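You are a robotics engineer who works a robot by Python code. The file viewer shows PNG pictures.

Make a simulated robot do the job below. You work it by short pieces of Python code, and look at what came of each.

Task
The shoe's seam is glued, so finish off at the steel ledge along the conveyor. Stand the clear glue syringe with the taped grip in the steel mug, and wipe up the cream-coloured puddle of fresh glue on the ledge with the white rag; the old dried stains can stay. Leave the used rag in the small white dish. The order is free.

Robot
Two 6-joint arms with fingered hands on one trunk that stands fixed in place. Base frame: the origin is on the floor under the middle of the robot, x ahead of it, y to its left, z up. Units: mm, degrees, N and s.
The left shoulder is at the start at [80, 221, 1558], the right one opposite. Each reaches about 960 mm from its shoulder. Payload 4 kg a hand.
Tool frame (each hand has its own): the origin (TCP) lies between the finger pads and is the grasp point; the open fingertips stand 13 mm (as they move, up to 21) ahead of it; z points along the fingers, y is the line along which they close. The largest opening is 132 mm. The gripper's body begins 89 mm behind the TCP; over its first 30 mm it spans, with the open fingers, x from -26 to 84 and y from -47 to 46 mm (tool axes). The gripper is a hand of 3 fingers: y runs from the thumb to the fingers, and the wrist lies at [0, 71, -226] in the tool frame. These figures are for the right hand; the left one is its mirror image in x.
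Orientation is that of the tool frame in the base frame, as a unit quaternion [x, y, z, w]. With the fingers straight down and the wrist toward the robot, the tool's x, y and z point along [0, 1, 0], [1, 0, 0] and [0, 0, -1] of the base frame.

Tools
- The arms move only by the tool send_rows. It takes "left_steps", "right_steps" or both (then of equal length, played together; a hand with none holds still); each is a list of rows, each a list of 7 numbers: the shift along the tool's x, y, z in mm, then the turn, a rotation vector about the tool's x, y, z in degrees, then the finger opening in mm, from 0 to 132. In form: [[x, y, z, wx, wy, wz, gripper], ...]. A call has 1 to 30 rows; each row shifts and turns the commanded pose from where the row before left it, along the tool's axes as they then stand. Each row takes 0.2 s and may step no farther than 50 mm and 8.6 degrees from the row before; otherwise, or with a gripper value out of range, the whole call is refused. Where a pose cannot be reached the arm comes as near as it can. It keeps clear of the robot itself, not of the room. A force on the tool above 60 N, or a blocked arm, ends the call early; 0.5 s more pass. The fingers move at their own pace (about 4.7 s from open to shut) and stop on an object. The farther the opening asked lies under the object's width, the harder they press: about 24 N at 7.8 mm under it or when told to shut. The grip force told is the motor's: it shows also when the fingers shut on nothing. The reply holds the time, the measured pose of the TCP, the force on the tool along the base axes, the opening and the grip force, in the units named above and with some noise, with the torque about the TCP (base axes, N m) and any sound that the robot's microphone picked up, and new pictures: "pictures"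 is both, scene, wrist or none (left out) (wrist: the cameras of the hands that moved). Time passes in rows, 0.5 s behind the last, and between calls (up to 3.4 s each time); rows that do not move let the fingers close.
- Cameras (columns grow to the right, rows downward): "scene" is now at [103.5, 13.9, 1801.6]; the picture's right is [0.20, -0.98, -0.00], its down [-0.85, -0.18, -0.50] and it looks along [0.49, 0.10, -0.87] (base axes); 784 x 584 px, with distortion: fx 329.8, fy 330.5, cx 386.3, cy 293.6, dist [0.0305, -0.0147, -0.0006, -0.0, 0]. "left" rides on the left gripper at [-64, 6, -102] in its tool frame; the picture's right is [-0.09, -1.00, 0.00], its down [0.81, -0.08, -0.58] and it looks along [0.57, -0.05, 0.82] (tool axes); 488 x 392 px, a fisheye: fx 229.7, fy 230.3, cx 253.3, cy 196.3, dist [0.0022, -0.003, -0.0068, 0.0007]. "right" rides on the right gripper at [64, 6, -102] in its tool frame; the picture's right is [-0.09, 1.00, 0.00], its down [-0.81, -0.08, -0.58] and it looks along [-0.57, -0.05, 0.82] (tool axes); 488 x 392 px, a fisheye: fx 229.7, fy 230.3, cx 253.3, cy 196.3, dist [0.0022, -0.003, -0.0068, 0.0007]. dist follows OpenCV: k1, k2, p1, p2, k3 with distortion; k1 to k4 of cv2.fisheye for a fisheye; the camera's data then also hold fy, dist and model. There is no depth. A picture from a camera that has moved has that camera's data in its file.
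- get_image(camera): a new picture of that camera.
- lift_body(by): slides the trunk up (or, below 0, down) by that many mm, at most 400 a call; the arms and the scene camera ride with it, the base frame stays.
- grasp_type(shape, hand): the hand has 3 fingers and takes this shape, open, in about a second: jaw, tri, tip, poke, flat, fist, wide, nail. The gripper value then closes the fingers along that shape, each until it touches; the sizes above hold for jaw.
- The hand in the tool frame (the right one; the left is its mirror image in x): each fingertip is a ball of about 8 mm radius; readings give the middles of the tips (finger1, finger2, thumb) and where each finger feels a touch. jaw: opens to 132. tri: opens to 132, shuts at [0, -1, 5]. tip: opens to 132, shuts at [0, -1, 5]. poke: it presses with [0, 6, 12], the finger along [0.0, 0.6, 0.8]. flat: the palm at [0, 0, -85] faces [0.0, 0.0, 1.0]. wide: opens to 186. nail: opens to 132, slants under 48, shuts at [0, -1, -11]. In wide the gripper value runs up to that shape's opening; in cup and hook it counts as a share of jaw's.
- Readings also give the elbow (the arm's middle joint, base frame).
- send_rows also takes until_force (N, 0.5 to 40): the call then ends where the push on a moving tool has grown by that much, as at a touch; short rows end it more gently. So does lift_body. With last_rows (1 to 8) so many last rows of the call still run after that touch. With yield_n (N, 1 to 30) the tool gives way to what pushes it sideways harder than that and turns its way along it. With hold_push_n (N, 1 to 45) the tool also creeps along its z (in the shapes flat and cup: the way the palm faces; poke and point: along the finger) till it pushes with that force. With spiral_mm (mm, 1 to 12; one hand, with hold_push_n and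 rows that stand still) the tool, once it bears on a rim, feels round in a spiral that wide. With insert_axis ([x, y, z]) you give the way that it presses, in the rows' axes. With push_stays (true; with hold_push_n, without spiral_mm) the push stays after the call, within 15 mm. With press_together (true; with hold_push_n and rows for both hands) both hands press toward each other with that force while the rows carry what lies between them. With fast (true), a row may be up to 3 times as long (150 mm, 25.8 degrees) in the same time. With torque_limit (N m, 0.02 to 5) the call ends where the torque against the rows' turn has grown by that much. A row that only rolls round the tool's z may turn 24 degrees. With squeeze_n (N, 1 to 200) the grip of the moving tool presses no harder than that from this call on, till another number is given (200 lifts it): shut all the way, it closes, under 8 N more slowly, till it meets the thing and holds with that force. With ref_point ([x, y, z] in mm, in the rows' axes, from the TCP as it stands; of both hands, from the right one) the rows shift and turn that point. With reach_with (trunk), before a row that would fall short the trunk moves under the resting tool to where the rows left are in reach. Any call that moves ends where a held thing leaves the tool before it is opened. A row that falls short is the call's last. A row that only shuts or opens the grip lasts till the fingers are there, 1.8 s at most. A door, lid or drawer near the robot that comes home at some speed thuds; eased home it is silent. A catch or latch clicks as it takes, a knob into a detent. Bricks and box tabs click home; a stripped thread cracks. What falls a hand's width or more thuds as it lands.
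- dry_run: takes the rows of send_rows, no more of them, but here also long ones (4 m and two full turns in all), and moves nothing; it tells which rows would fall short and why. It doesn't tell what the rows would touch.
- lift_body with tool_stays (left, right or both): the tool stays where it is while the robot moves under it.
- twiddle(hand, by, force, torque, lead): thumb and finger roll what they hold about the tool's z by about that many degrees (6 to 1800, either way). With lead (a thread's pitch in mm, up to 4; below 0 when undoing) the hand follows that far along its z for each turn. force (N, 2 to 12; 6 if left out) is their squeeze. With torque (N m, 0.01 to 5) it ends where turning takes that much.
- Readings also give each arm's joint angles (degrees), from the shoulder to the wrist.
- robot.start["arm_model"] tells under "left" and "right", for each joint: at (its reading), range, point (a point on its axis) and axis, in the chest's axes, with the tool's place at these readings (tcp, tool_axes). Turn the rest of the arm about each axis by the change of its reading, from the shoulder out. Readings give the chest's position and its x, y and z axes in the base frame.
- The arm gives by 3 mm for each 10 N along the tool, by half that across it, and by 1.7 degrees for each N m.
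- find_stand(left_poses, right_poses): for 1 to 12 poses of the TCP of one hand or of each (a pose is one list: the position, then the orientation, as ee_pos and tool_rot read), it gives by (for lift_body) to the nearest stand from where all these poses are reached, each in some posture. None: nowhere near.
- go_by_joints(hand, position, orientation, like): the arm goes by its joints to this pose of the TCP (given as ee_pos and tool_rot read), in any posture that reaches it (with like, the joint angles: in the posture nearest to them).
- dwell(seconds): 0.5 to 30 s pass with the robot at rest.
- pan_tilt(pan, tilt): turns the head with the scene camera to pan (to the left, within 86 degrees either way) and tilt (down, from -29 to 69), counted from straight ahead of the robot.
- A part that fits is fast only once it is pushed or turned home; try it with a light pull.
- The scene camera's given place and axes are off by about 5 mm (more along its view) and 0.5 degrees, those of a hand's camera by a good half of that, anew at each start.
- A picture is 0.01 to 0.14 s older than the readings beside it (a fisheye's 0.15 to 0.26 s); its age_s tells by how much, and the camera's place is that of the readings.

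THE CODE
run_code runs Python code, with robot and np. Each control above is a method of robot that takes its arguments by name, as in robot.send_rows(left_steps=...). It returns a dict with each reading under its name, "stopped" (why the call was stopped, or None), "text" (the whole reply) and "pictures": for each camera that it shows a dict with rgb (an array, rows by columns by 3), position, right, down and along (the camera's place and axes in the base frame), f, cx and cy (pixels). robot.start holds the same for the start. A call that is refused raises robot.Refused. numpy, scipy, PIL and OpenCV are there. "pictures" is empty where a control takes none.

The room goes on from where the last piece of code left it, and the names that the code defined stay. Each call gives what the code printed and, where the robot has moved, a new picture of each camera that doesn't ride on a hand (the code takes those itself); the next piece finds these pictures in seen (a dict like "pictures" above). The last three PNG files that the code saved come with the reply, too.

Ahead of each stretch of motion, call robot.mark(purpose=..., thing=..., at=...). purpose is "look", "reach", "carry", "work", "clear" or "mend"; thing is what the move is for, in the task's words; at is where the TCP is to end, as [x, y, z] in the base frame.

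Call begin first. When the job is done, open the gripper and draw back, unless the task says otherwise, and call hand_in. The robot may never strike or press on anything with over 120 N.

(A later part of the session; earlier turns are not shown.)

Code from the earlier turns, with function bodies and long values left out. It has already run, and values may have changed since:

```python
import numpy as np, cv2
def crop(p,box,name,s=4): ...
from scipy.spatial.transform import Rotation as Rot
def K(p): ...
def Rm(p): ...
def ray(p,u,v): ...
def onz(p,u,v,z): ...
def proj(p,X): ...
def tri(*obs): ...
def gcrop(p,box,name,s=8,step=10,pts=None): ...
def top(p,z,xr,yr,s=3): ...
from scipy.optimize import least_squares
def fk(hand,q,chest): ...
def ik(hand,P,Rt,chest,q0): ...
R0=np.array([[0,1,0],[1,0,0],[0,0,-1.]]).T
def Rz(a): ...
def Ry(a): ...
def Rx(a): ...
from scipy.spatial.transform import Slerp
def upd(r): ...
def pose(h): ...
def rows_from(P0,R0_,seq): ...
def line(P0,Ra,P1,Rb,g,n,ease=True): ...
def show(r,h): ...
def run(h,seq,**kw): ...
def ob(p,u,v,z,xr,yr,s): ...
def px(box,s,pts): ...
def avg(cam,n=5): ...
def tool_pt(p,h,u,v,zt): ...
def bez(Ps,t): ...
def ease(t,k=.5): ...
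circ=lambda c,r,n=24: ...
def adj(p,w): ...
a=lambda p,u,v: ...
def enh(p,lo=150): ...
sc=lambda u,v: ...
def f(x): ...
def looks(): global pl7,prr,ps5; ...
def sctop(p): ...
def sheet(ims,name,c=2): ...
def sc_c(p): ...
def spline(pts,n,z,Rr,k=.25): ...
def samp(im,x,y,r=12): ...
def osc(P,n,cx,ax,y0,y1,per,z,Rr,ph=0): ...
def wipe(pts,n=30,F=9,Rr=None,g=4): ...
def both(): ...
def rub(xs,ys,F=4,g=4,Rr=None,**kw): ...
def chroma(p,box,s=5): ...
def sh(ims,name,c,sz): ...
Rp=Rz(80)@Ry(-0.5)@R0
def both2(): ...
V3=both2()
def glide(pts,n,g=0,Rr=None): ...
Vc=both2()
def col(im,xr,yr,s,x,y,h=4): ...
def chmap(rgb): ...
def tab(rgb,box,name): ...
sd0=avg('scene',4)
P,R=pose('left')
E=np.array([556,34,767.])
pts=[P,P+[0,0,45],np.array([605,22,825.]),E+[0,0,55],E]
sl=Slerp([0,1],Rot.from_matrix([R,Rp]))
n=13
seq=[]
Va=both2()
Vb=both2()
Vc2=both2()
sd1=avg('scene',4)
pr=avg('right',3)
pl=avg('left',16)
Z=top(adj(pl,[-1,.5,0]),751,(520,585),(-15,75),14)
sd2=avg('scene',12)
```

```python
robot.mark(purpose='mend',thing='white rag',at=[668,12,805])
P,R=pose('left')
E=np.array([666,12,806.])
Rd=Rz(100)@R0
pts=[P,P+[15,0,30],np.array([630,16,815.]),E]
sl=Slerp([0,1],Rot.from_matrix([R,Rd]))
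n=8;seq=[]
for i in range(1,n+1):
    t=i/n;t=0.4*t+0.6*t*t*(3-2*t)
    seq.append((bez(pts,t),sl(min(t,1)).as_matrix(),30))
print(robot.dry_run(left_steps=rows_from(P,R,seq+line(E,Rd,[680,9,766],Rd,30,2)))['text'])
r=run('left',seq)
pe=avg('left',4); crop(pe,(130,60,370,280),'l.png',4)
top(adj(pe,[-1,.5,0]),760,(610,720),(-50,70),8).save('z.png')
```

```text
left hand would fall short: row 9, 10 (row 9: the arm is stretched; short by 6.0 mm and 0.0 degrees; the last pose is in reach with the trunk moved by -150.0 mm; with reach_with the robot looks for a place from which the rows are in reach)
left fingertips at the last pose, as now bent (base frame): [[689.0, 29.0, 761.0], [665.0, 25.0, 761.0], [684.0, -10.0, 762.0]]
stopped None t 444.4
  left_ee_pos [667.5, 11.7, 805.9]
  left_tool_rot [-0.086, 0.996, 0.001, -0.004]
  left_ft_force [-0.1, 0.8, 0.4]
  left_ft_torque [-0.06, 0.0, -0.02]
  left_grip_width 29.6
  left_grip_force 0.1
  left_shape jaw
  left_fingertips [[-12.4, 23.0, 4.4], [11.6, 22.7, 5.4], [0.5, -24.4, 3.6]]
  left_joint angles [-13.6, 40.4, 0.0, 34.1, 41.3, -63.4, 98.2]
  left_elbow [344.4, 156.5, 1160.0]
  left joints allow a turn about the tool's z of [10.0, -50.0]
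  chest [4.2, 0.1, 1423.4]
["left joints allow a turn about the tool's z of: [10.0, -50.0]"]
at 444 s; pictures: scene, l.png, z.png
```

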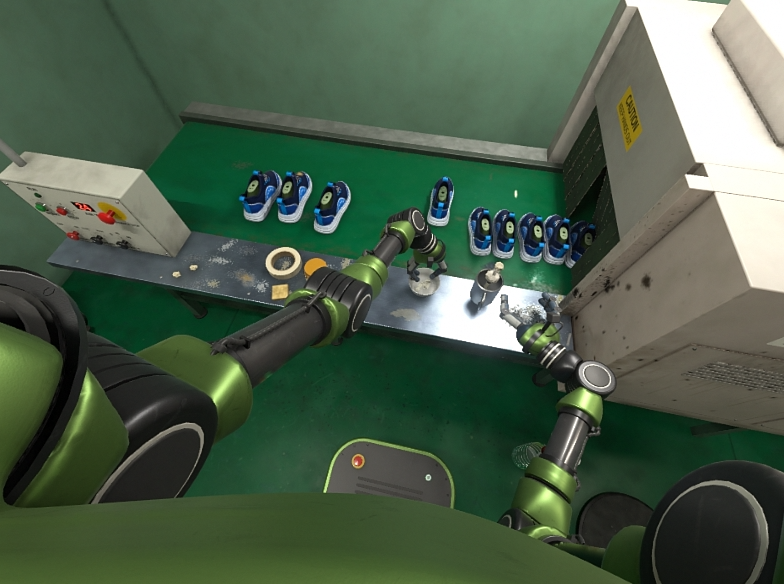

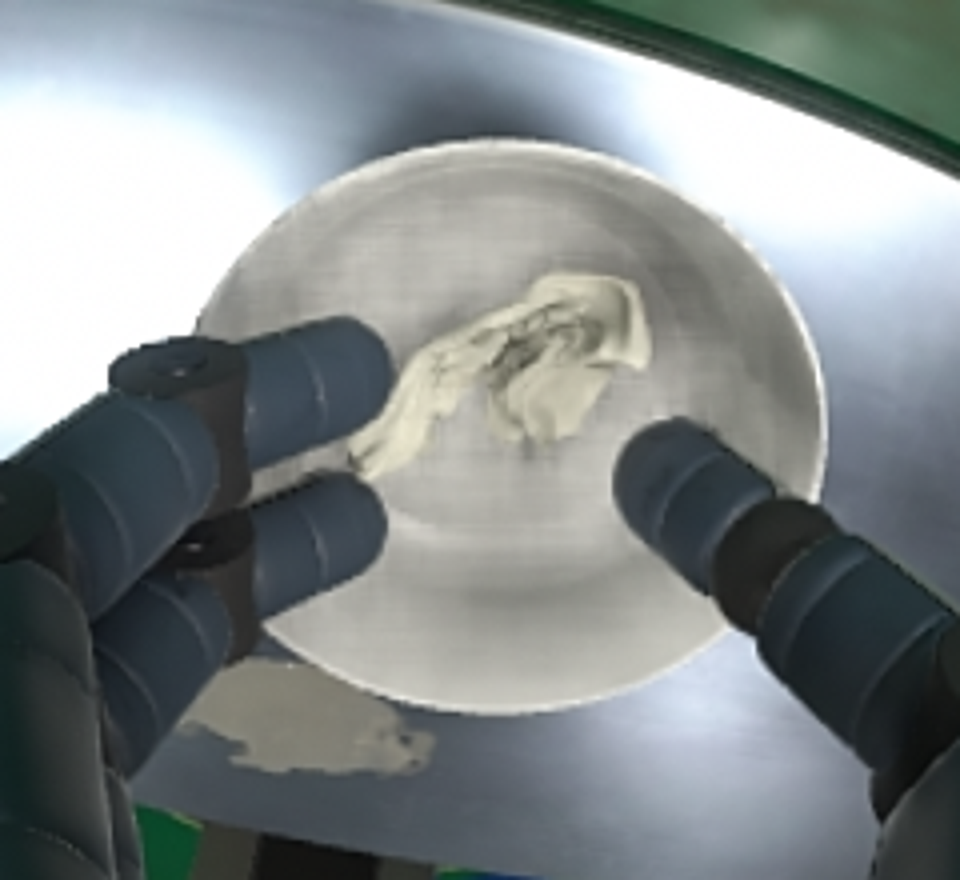

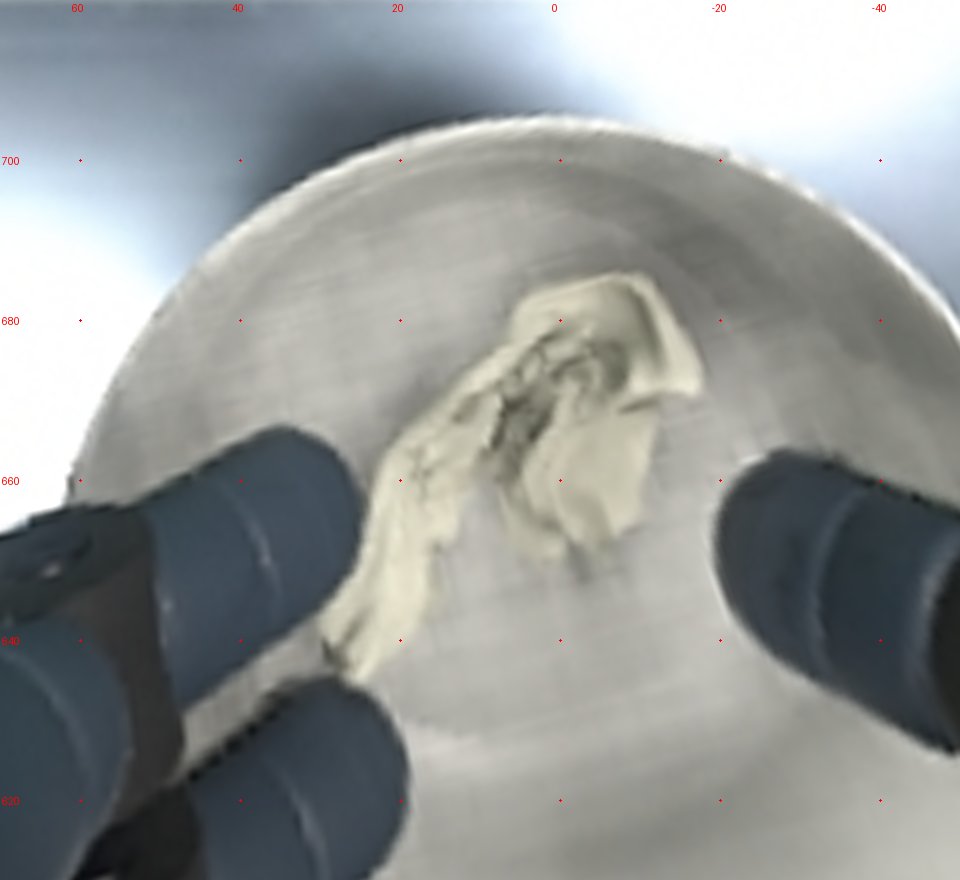

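```python
P,R=pose('left')
for yaw,tl in ((65,0),(65,6),(65,10),(75,6),(75,9),(80,6)):
    Rq=Rot.from_rotvec(np.radians(tl)*np.array([-0.35,-0.94,0])).as_matrix()@Rz(yaw)@R0
    print(yaw,tl,robot.dry_run(left_steps=rows_from(P,R,line(P,R,[669,1,786],Rq,30,5)+line([669,1,786],Rq,[669,1,765],Rq,30,2)))['text'])
```

```text
65 0 left hand would fall short: row 2, 3, 4, 5, 6, 7 (row 2: the arm is stretched; short by 3.0 mm and 3.0 degrees; the last pose is in reach with the trunk moved by -100.0 mm; with reach_with the robot looks for a place from which the rows are in reach)
left fingertips at the last pose, as now bent (base frame): [[689.0, 18.0, 760.0], [667.0, 28.0, 760.0], [658.0, -20.0, 761.0]]
65 6 left hand would fall short: row 3, 4, 5, 6, 7 (row 3: the arm is stretched; short by 4.0 mm and 4.0 degrees; the last pose is in reach with the trunk moved by -50.0 mm; with reach_with the robot looks for a place from which the rows are in reach)
left fingertips at the last pose, as now bent (base frame): [[689.0, 17.0, 762.0], [668.0, 27.0, 759.0], [658.0, -20.0, 761.0]]
65 10 left hand would fall short: row 5, 6, 7 (row 5: the arm is stretched; short by 4.0 mm and 3.0 degrees; the last pose is in reach with the trunk moved by -150.0 mm; with reach_with the robot looks for a place from which the rows are in reach)
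left fingertips at the last pose, as now bent (base frame): [[689.0, 17.0, 763.0], [668.0, 27.0, 758.0], [659.0, -20.0, 761.0]]
75 6 left hand would fall short: row 4, 5, 6, 7 (row 4: the arm is stretched; short by 3.0 mm and 3.0 degrees; the last pose is in reach with the trunk moved by -150.0 mm; with reach_with the robot looks for a place from which the rows are in reach)
left fingertips at the last pose, as now bent (base frame): [[686.0, 21.0, 761.0], [663.0, 27.0, 759.0], [662.0, -22.0, 761.0]]
75 9 left hand would fall short: row 6, 7 (row 6: the arm is stretched; short by 6.0 mm and 0.0 degrees; the last pose is in reach with the trunk moved by -150.0 mm; with reach_with the robot looks for a place from which the rows are in reach)
left fingertips at the last pose, as now bent (base frame): [[686.0, 21.0, 762.0], [664.0, 27.0, 758.0], [663.0, -22.0, 761.0]]
80 6 left hand would fall short: row 6, 7 (row 6: the arm is stretched; short by 8.0 mm and 0.0 degrees; the last pose is in reach with the trunk moved by -150.0 mm; with reach_with the robot looks for a place from which the rows are in reach)
left fingertips at the last pose, as now bent (base frame): [[685.0, 22.0, 761.0], [661.0, 26.0, 758.0], [664.0, -22.0, 762.0]]
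at 444 s; pictures: scene
```

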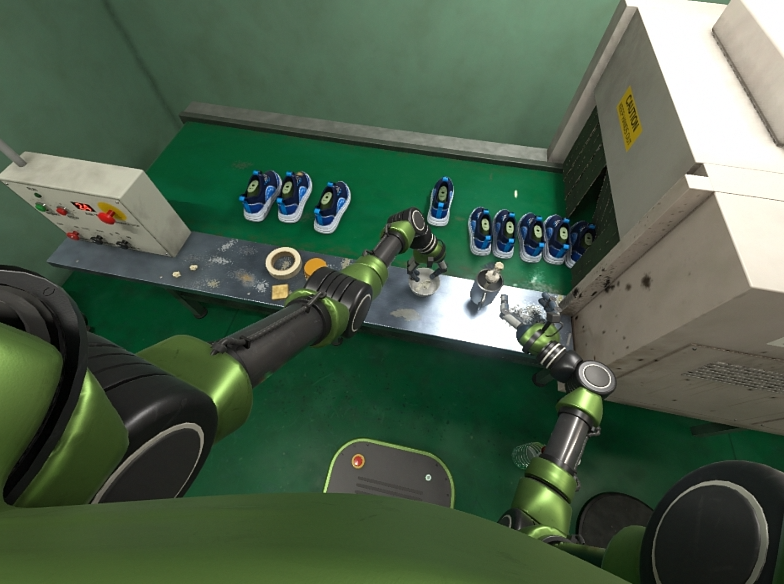

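```python
robot.mark(purpose='mend',thing='white rag',at=[668,3,769])
r=upd(robot.lift_body(by=-24));show(r,'left');print(r.get('right_ee_pos'))
P,R=pose('left')
for yaw,tl in ((80,3),(80,5),(85,3),(85,5),(90,3),(90,5)):
    Rq=Rot.from_rotvec(np.radians(tl)*np.array([-0.35,-0.94,0])).as_matrix()@Rz(yaw)@R0
    print(yaw,tl,robot.dry_run(left_steps=rows_from(P,R,line(P,R,[668,3,778],Rq,28,4)+line([668,3,778],Rq,[668,3,765],Rq,28,2)))['text'][:150])
```

```text
stopped None t 445.6
  left_ee_pos [667.6, 12.1, 782.4]
  left_tool_rot [-0.086, 0.996, 0.002, -0.004]
  left_ft_force [-1.0, -0.1, 0.9]
  left_ft_torque [0.05, -0.01, 0.0]
  left_grip_width 28.7
  left_grip_force 0.1
  left_shape jaw
  left_fingertips [[-11.7, 22.0, 5.2], [11.6, 22.7, 5.4], [-0.5, -23.4, 3.9]]
  left_touch [[-14.3, 44.3, -8.6], None, [0.5, -41.8, -9.7]]
  left_joint angles [-13.6, 40.2, 0.0, 34.6, 41.1, -63.6, 98.4]
  left_elbow [342.6, 155.8, 1135.6]
  chest [2.7, -0.5, 1397.9]
[559.6, -241.0, 918.2]
80 3 left hand would fall short: row 5, 6 (row 5: the arm is stretched; short by 6.0 mm and 0.0 degrees; the last pose is in reach with the trunk moved by 
80 5 every row is in reach
left fingertips at the last pose, as now bent (base frame): [[683.0, 22.0, 761.0], [660.0, 28.0, 758.0], [664.0, -19.0, 761.0]]
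85 3 left hand would fall short: row 6 (row 6: the arm is stretched; short by 5.0 mm and 0.0 degrees; the last pose is in reach with the trunk moved by -15
85 5 every row is in reach
left fingertips at the last pose, as now bent (base frame): [[682.0, 23.0, 760.0], [658.0, 27.0, 758.0], [666.0, -20.0, 761.0]]
90 3 every row is in reach
left fingertips at the last pose, as now bent (base frame): [[680.0, 24.0, 760.0], [656.0, 26.0, 759.0], [668.0, -20.0, 761.0]]
90 5 every row is in reach
left fingertips at the last pose, as now bent (base frame): [[680.0, 24.0, 760.0], [656.0, 26.0, 758.0], [668.0, -20.0, 762.0]]
at 446 s; pictures: scene
```

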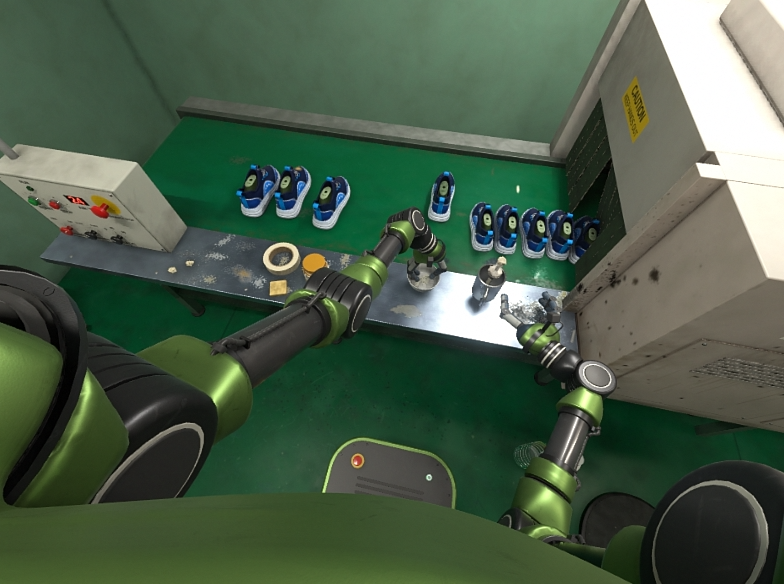

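```python
pe2=avg('left',4); crop(pe2,(110,60,390,300),'l.png',4)
sheet([top(adj(pe,[-1,.5,0]),778,(600,730),(-55,75),6),top(adj(pe2,[-1,.5,0]),778,(600,730),(-55,75),6),top(adj(pe,[-1,.5,0]),760,(600,730),(-55,75),6),top(adj(pe2,[-1,.5,0]),760,(600,730),(-55,75),6)],'z.png',2)
pr=avg('right',3); gcrop(pr,(30,130,190,290),'r.png',6)
print(robot.get_image(camera='left')['text'])
```

```text
taken
at 446 s; pictures: l.png, z.png, r.png
```

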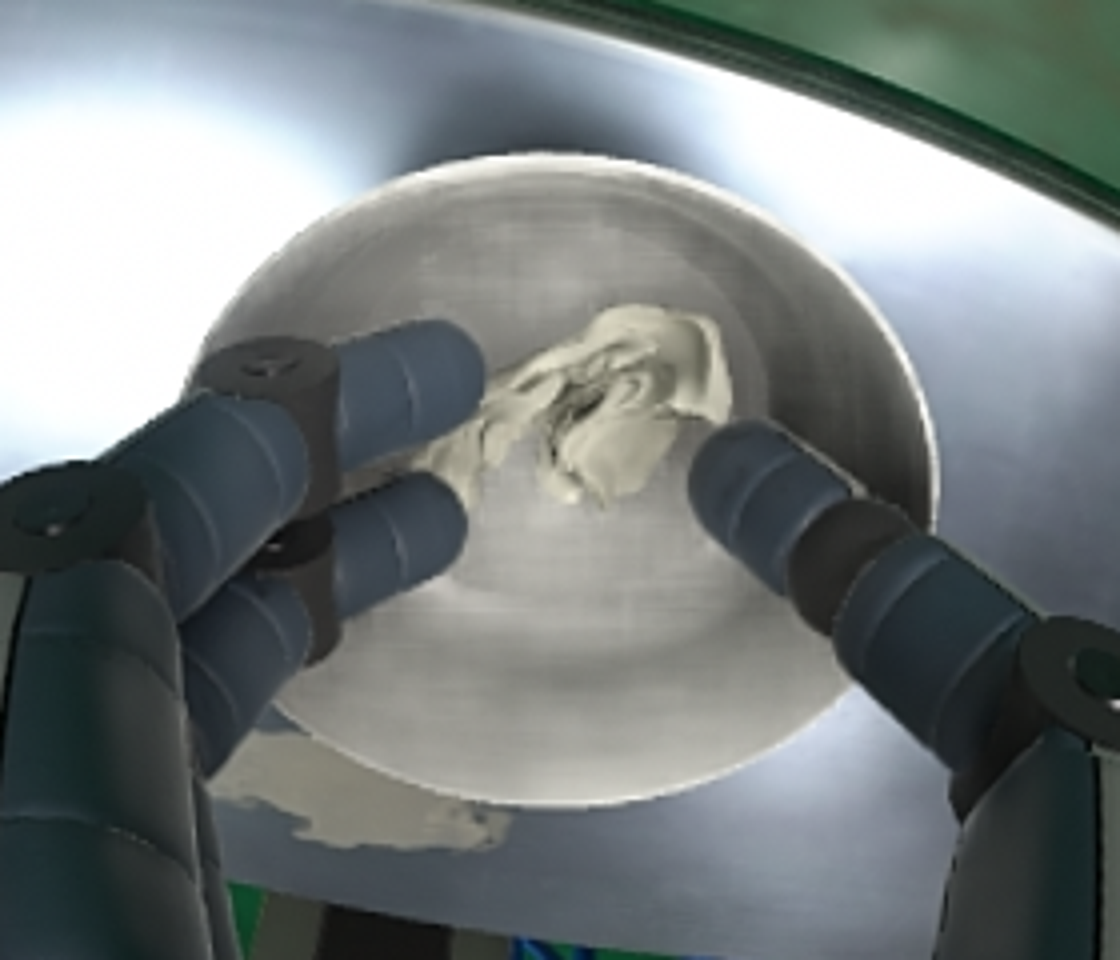

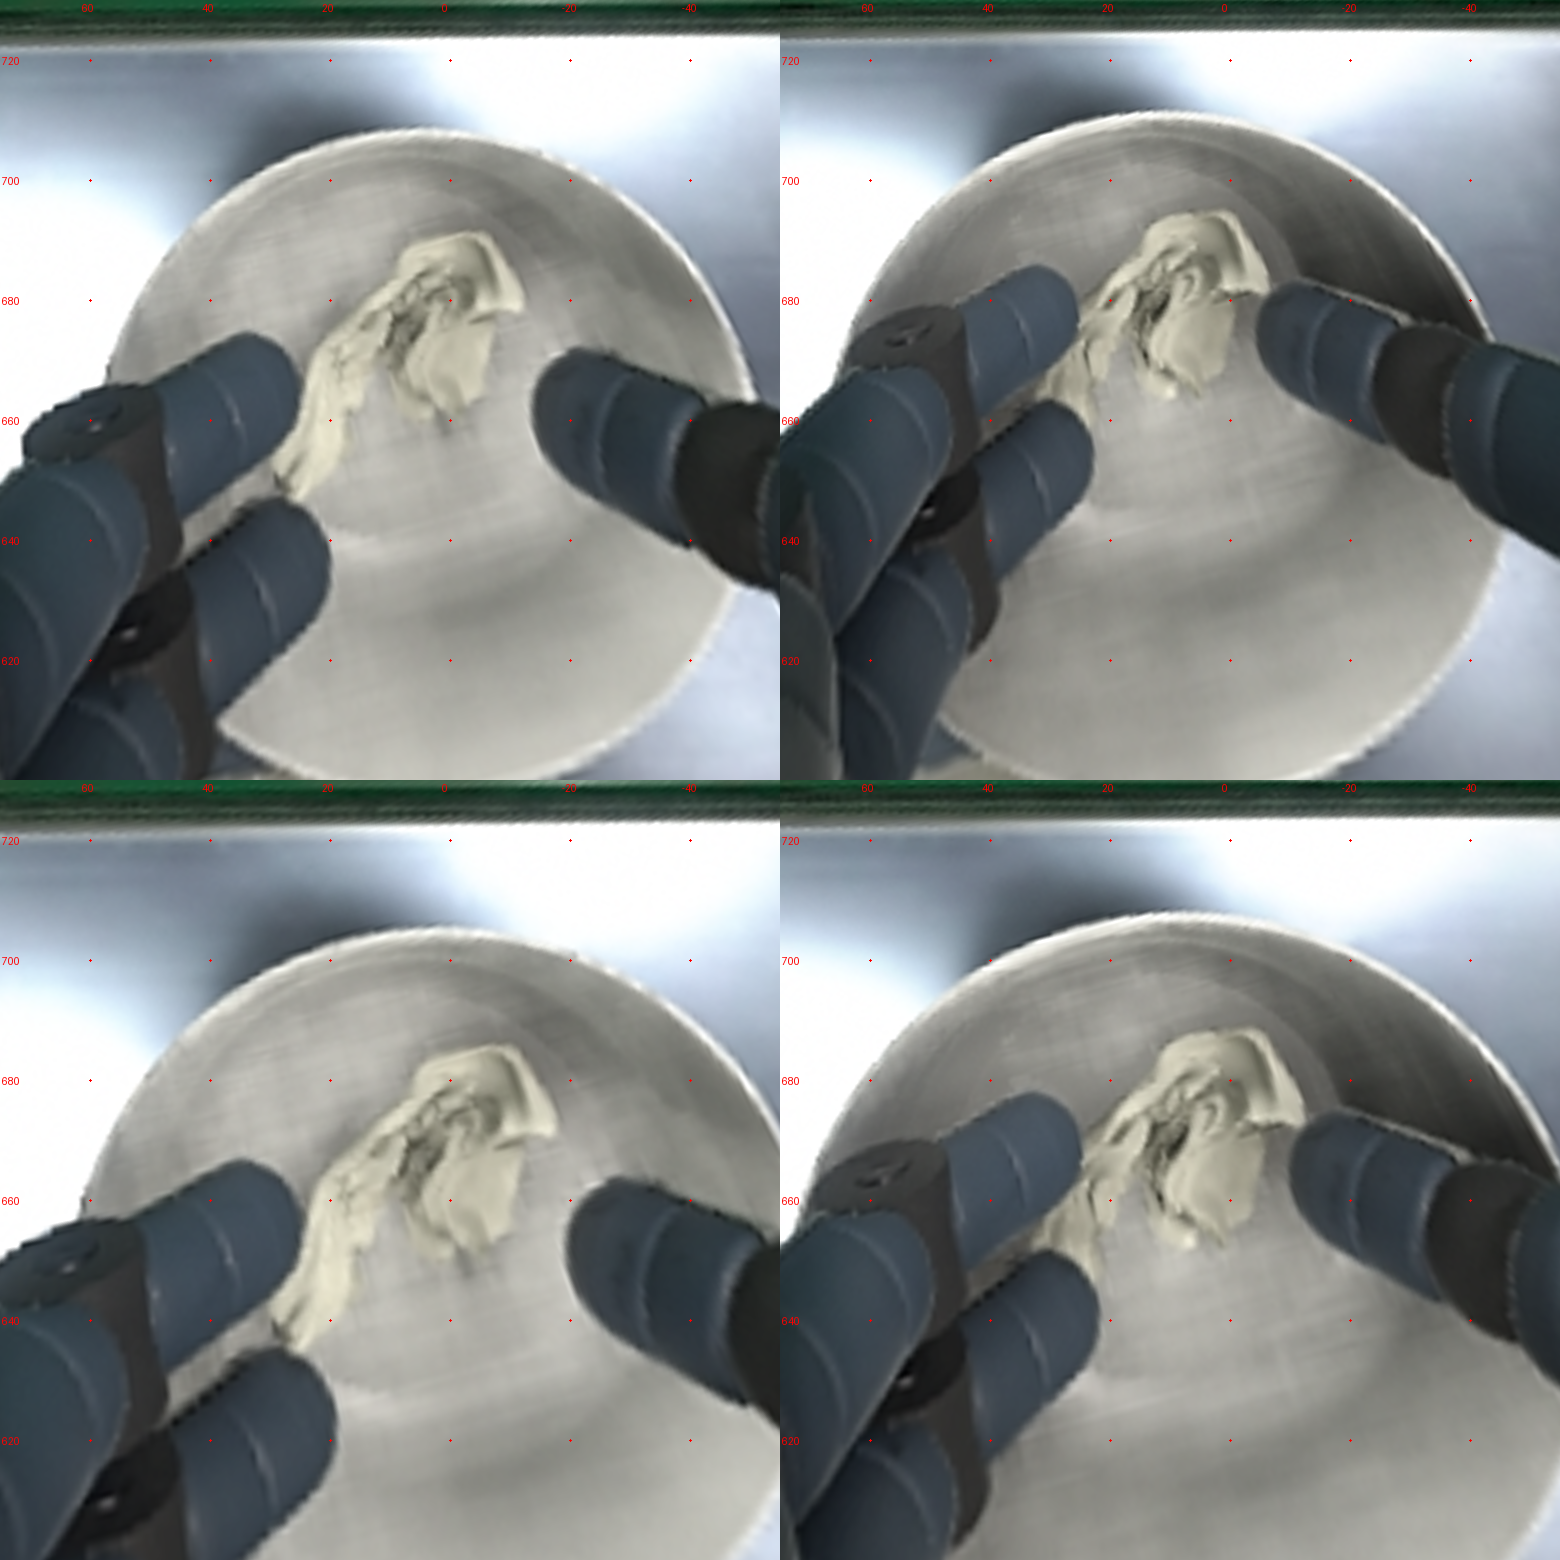

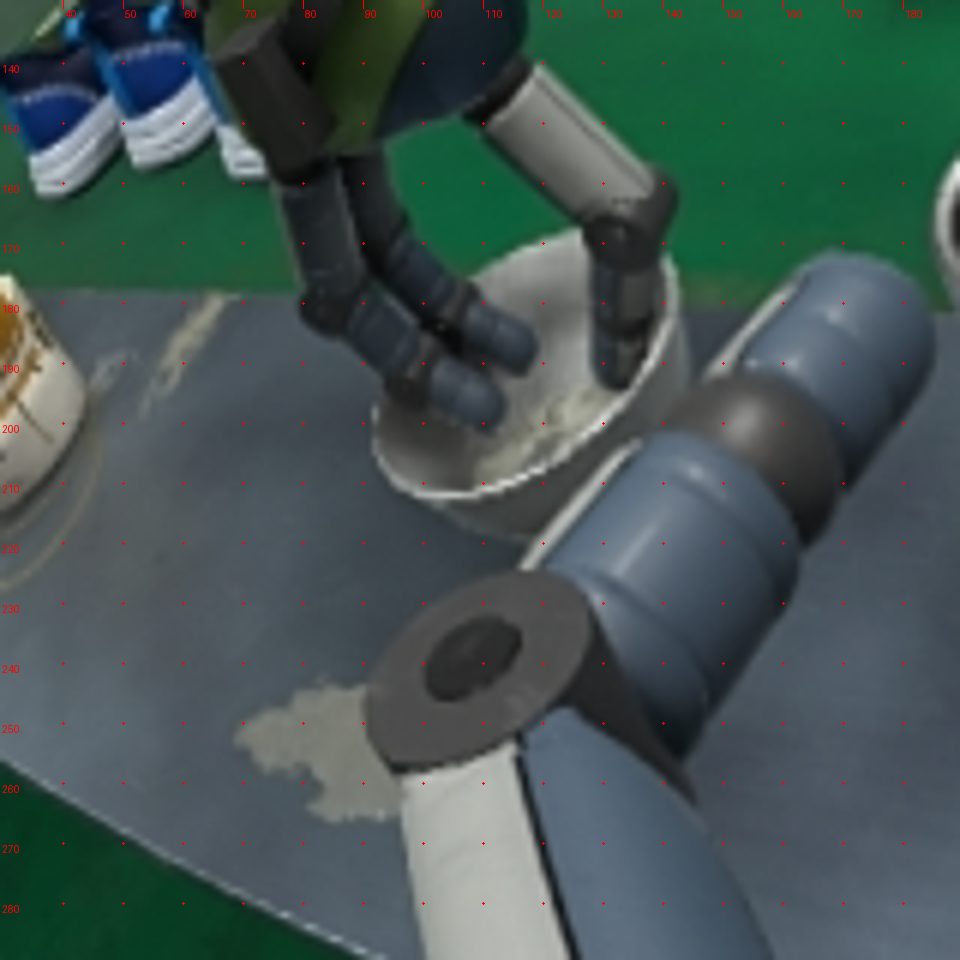

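```python
pa_=adj(pe2,[-1,.5,0])
rim=np.array([(200,360),(250,275),(350,195),(450,162),(560,152),(680,170),(800,230),(890,320),(935,430),(938,510),(850,690),(760,760),(650,798),(550,806),(450,794),(350,758),(280,712)])/4+[110,60]
Q=np.array([onz(pa_,u,v,791) if onz.__code__.co_argcount==4 else onz(pa_,(u,v),791) for u,v in rim]).reshape(-1,3)
s_=least_squares(lambda c:np.hypot(Q[:,0]-c[0],Q[:,1]-c[1])-c[2],[665,10,46]);print(s_.x,np.round(s_.fun,1))
top(pa_,767,(625,710),(-30,55),12).save('z.png')
print(pose('left'))
```

```text
[662.8  12.   51.1] [-1.2 -0.2  0.5  0.3  0.2  0.3  0.1  0.1 -0.2 -0.4 -0.6  0.4  0.3 -0.   0.   0.2  0.1]
(array([667.6,  12.1, 782.4]), array([[-1. , -0.2, -0. ],
       [-0.2,  1. ,  0. ],
       [ 0. ,  0. , -1. ]]))
at 446 s; pictures: z.png
```

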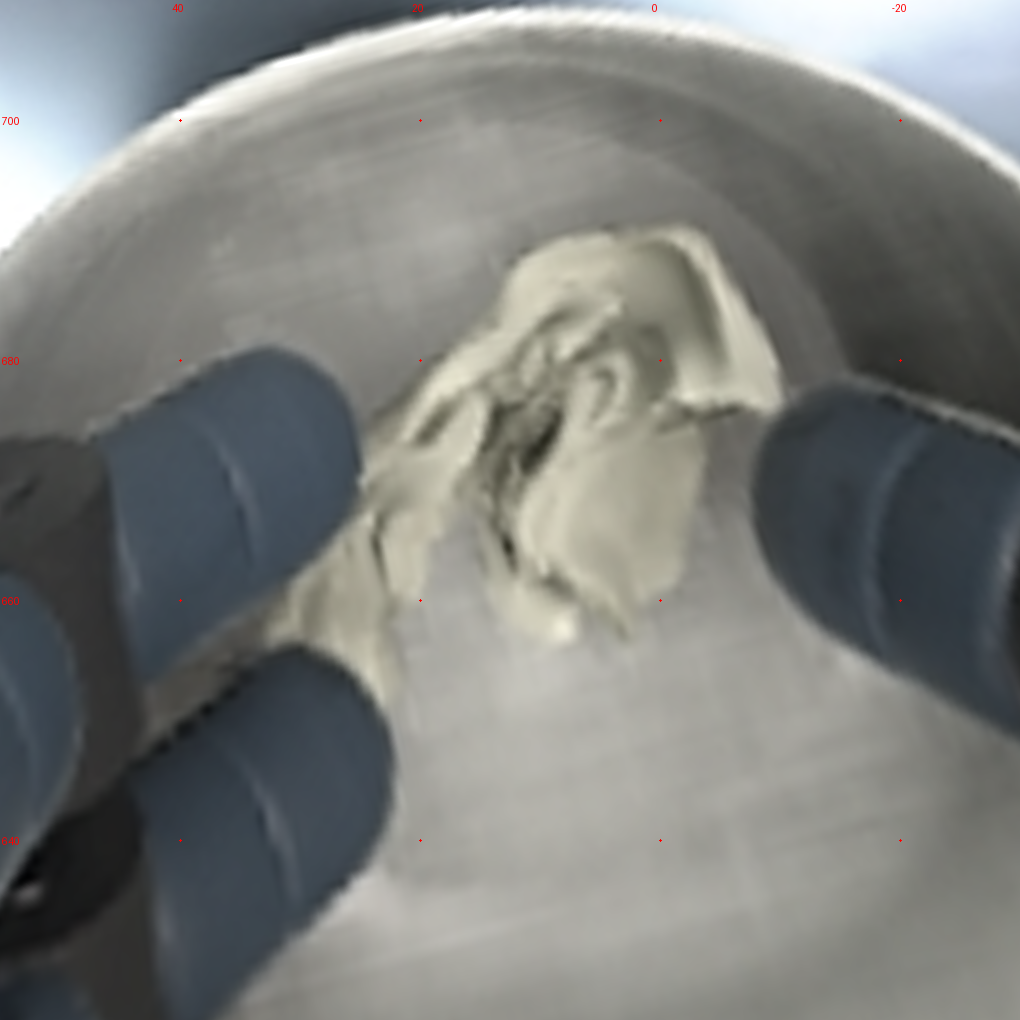

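```python
P,R=pose('left')
Rd=Rot.from_rotvec(np.radians(1.5)*np.array([0.17,-0.98,0])).as_matrix()@Rz(100)@R0
seq=[(np.array([668.5,12,781.5]),Rd,13)]+line([668.5,12,781.5],Rd,[670,11.5,769],Rd,13,5,ease=False)
r=run('left',seq,until_force=3,squeeze_n=14)
pe3=avg('left',3); crop(pe3,(150,90,350,250),'l.png',5)
pr=avg('right',3); gcrop(pr,(70,150,160,240),'r.png',10)
```

```text
stopped stopped in row 6 (left hand): the force on the tool changed by as much as was asked; the commanded pose now lies on the row's line, as far along as the tool got t 447.9
  left_ee_pos [670.3, 12.1, 771.5]
  left_tool_rot [-0.086, 0.996, 0.0, 0.012]
  left_ft_force [-0.6, 1.0, 1.8]
  left_ft_torque [0.04, 0.03, 0.0]
  left_grip_width 13.8
  left_grip_force 0.1
  left_shape jaw
  left_fingertips [[-11.3, 13.5, 4.7], [12.8, 14.0, 4.5], [-0.2, -16.4, 4.3]]
  left_touch [None, None, [0.0, -43.2, -19.6]]
  left_joint angles [-13.7, 40.2, 0.0, 32.6, 42.1, -60.5, 95.6]
  left_elbow [342.8, 153.4, 1135.6]
  left joints allow a turn about the tool's z of [10.0, -50.0]
  chest [3.1, -0.3, 1397.8]
["left joints allow a turn about the tool's z of: [10.0, -50.0]", "stopped in row 6 (left hand): the force on the tool changed by as much as was asked; the commanded pose now lies on the row's line, as far along as the tool got"]
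at 448 s; pictures: scene, l.png, r.png
```

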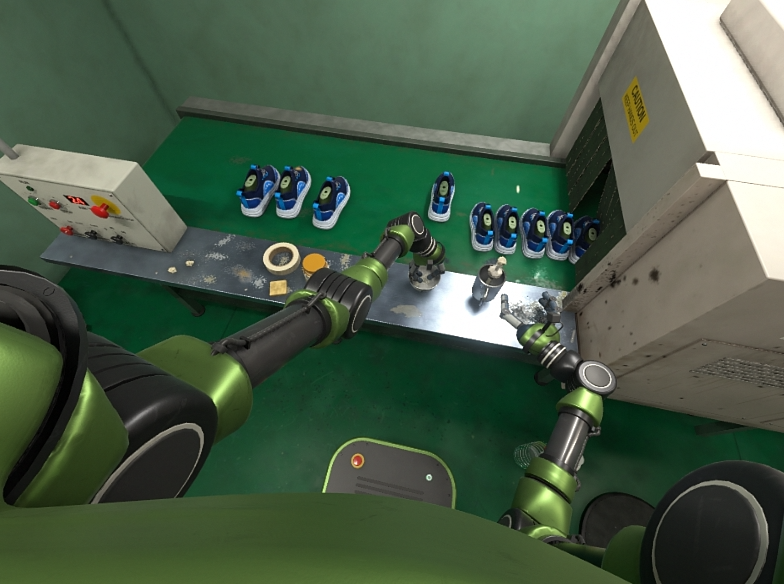

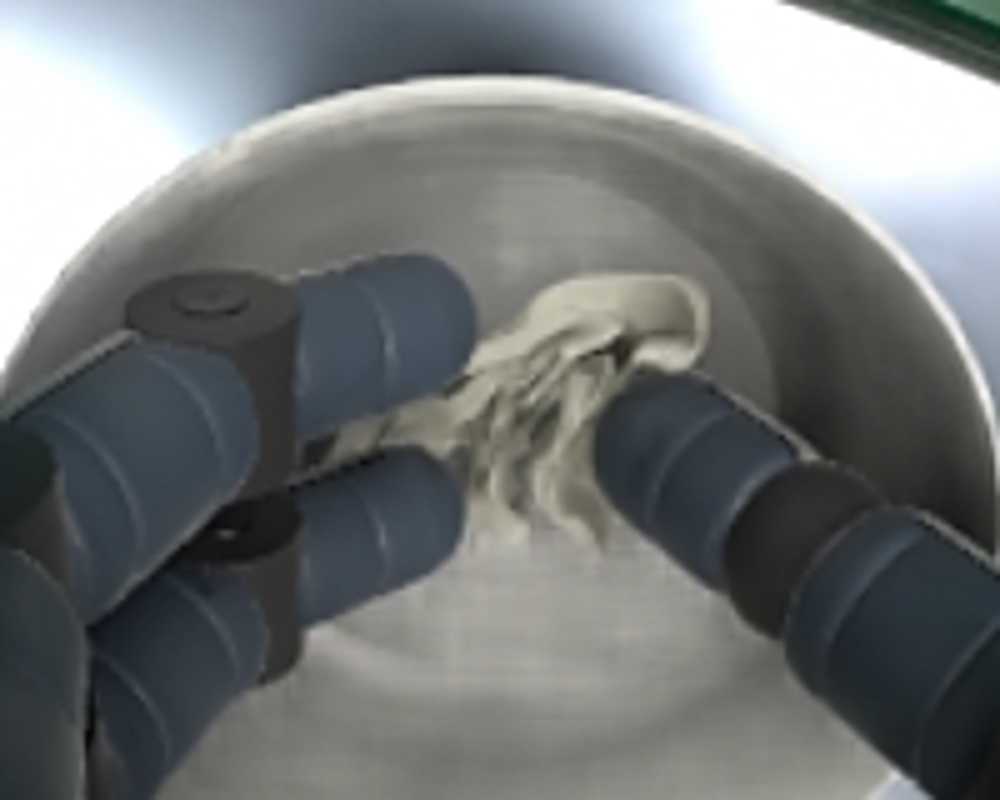

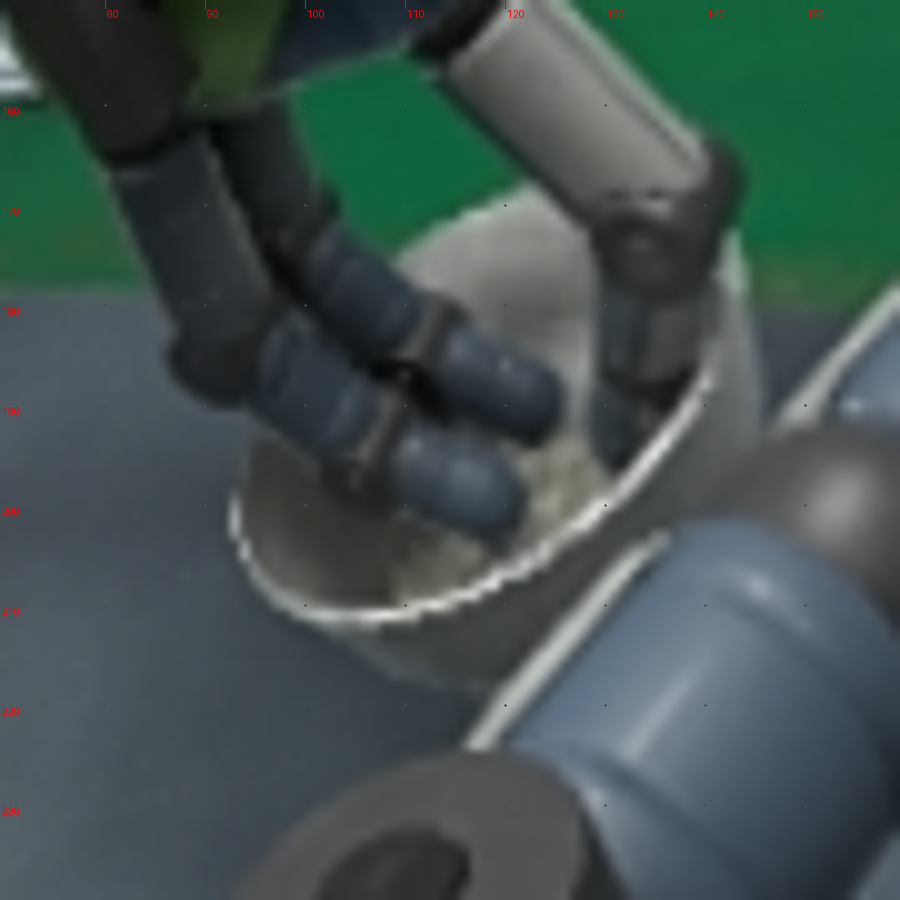

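```python
P,R=pose('left')
A=P+[0,0,-1.5]
r=run('left',[(P+[0,0,-0.8],Rd,6),(A,Rd,0),(A,Rd,0),(A,Rd,0)]+line(A,Rd,[668,12,818],Rd,0,5))
pe4=avg('left',3); crop(pe4,(150,60,350,250),'l.png',5)
pr=avg('right',3); gcrop(pr,(70,130,160,230),'r.png',10)
```

```text
stopped None t 450.3
  left_ee_pos [667.0, 12.0, 818.3]
  left_tool_rot [-0.086, 0.996, 0.0, 0.016]
  left_ft_force [-1.2, 0.0, -0.6]
  left_ft_torque [-0.05, 0.0, -0.02]
  left_grip_width 3.0
  left_grip_force 13.8
  left_shape jaw
  left_fingertips [[-12.1, 6.0, 4.1], [11.9, 4.0, 2.6], [0.0, -3.6, 1.1]]
  left_joint angles [-13.9, 34.3, 0.0, 51.1, 38.2, -69.8, 104.5]
  left_elbow [314.7, 164.6, 1108.8]
  left joints allow a turn about the tool's z of [30.0, -50.0]
  chest [3.1, -0.4, 1397.8]
["left joints allow a turn about the tool's z of: [30.0, -50.0]"]
at 450 s; pictures: scene, l.png, r.png
```

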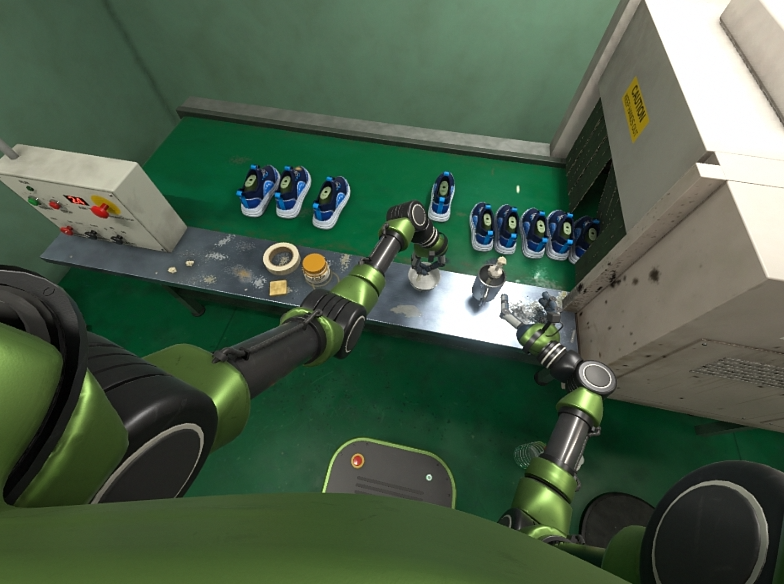

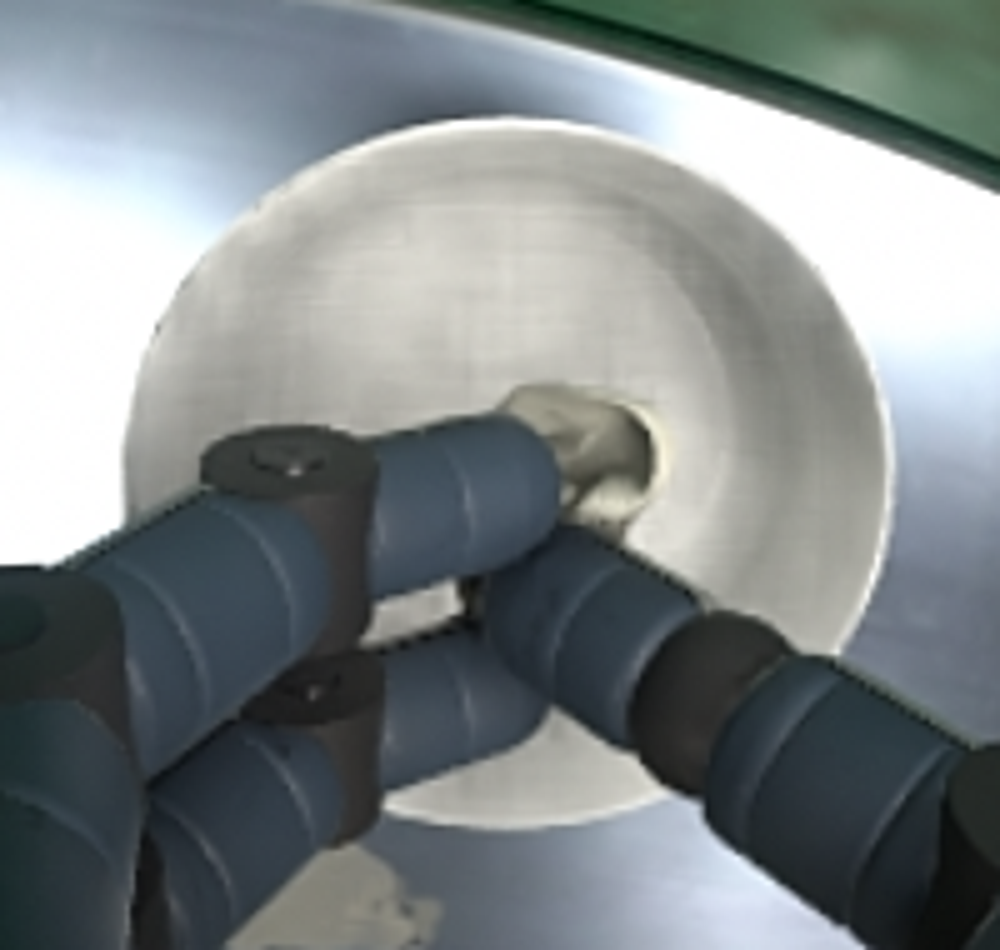

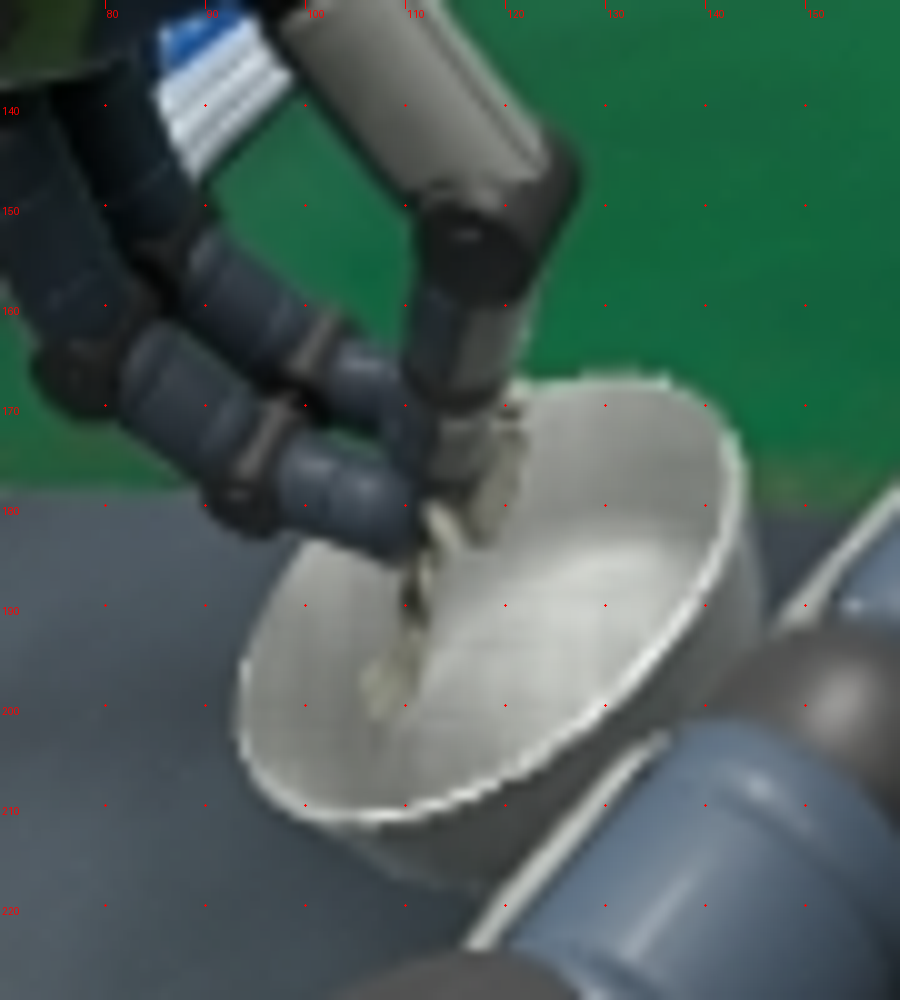

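```python
robot.mark(purpose='work',thing='wipe the glue with the white rag',at=[566,55,795])
P,R=pose('left')
Rp=Rz(80)@Ry(-5)@R0
E=np.array([566,55,797.])
pts=[P,P+[-5,0,32],np.array([590,35,856.]),E+[0,0,35],E]
sl=Slerp([0,1],Rot.from_matrix([R,Rp]))
n=11;seq=[]
for i in range(1,n+1):
    t=i/n;t=0.4*t+0.6*t*t*(3-2*t)
    seq.append((bez(pts,t),sl(min(t,1)).as_matrix(),0))
r=run('left',seq)
pe5=avg('left',3); crop(pe5,(150,60,350,250),'l.png',4)
pr=avg('right',4); gcrop(pr,(40,190,130,280),'r.png',10)
sd3=avg('scene',5); gcrop(sd3,(370,265,440,335),'a.png',12)
```

```text
stopped None t 453.1
  left_ee_pos [566.4, 53.8, 798.7]
  left_tool_rot [0.085, 0.995, 0.046, 0.004]
  left_ft_force [-0.3, 0.7, -0.1]
  left_ft_torque [0.01, -0.01, 0.02]
  left_grip_width 0.7
  left_grip_force 14.1
  left_shape jaw
  left_fingertips [[-12.1, 6.0, 4.1], [12.4, 3.2, 3.0], [-0.6, -3.1, 1.2]]
  left_joint angles [-13.4, 19.7, 0.0, 72.0, 34.7, -89.2, 93.9]
  left_elbow [237.3, 181.3, 1055.7]
  left joints allow a turn about the tool's z of [60.0, -70.0]
  chest [2.6, -0.2, 1397.9]
["left joints allow a turn about the tool's z of: [60.0, -70.0]"]
at 453 s; pictures: scene, l.png, r.png, a.png
```

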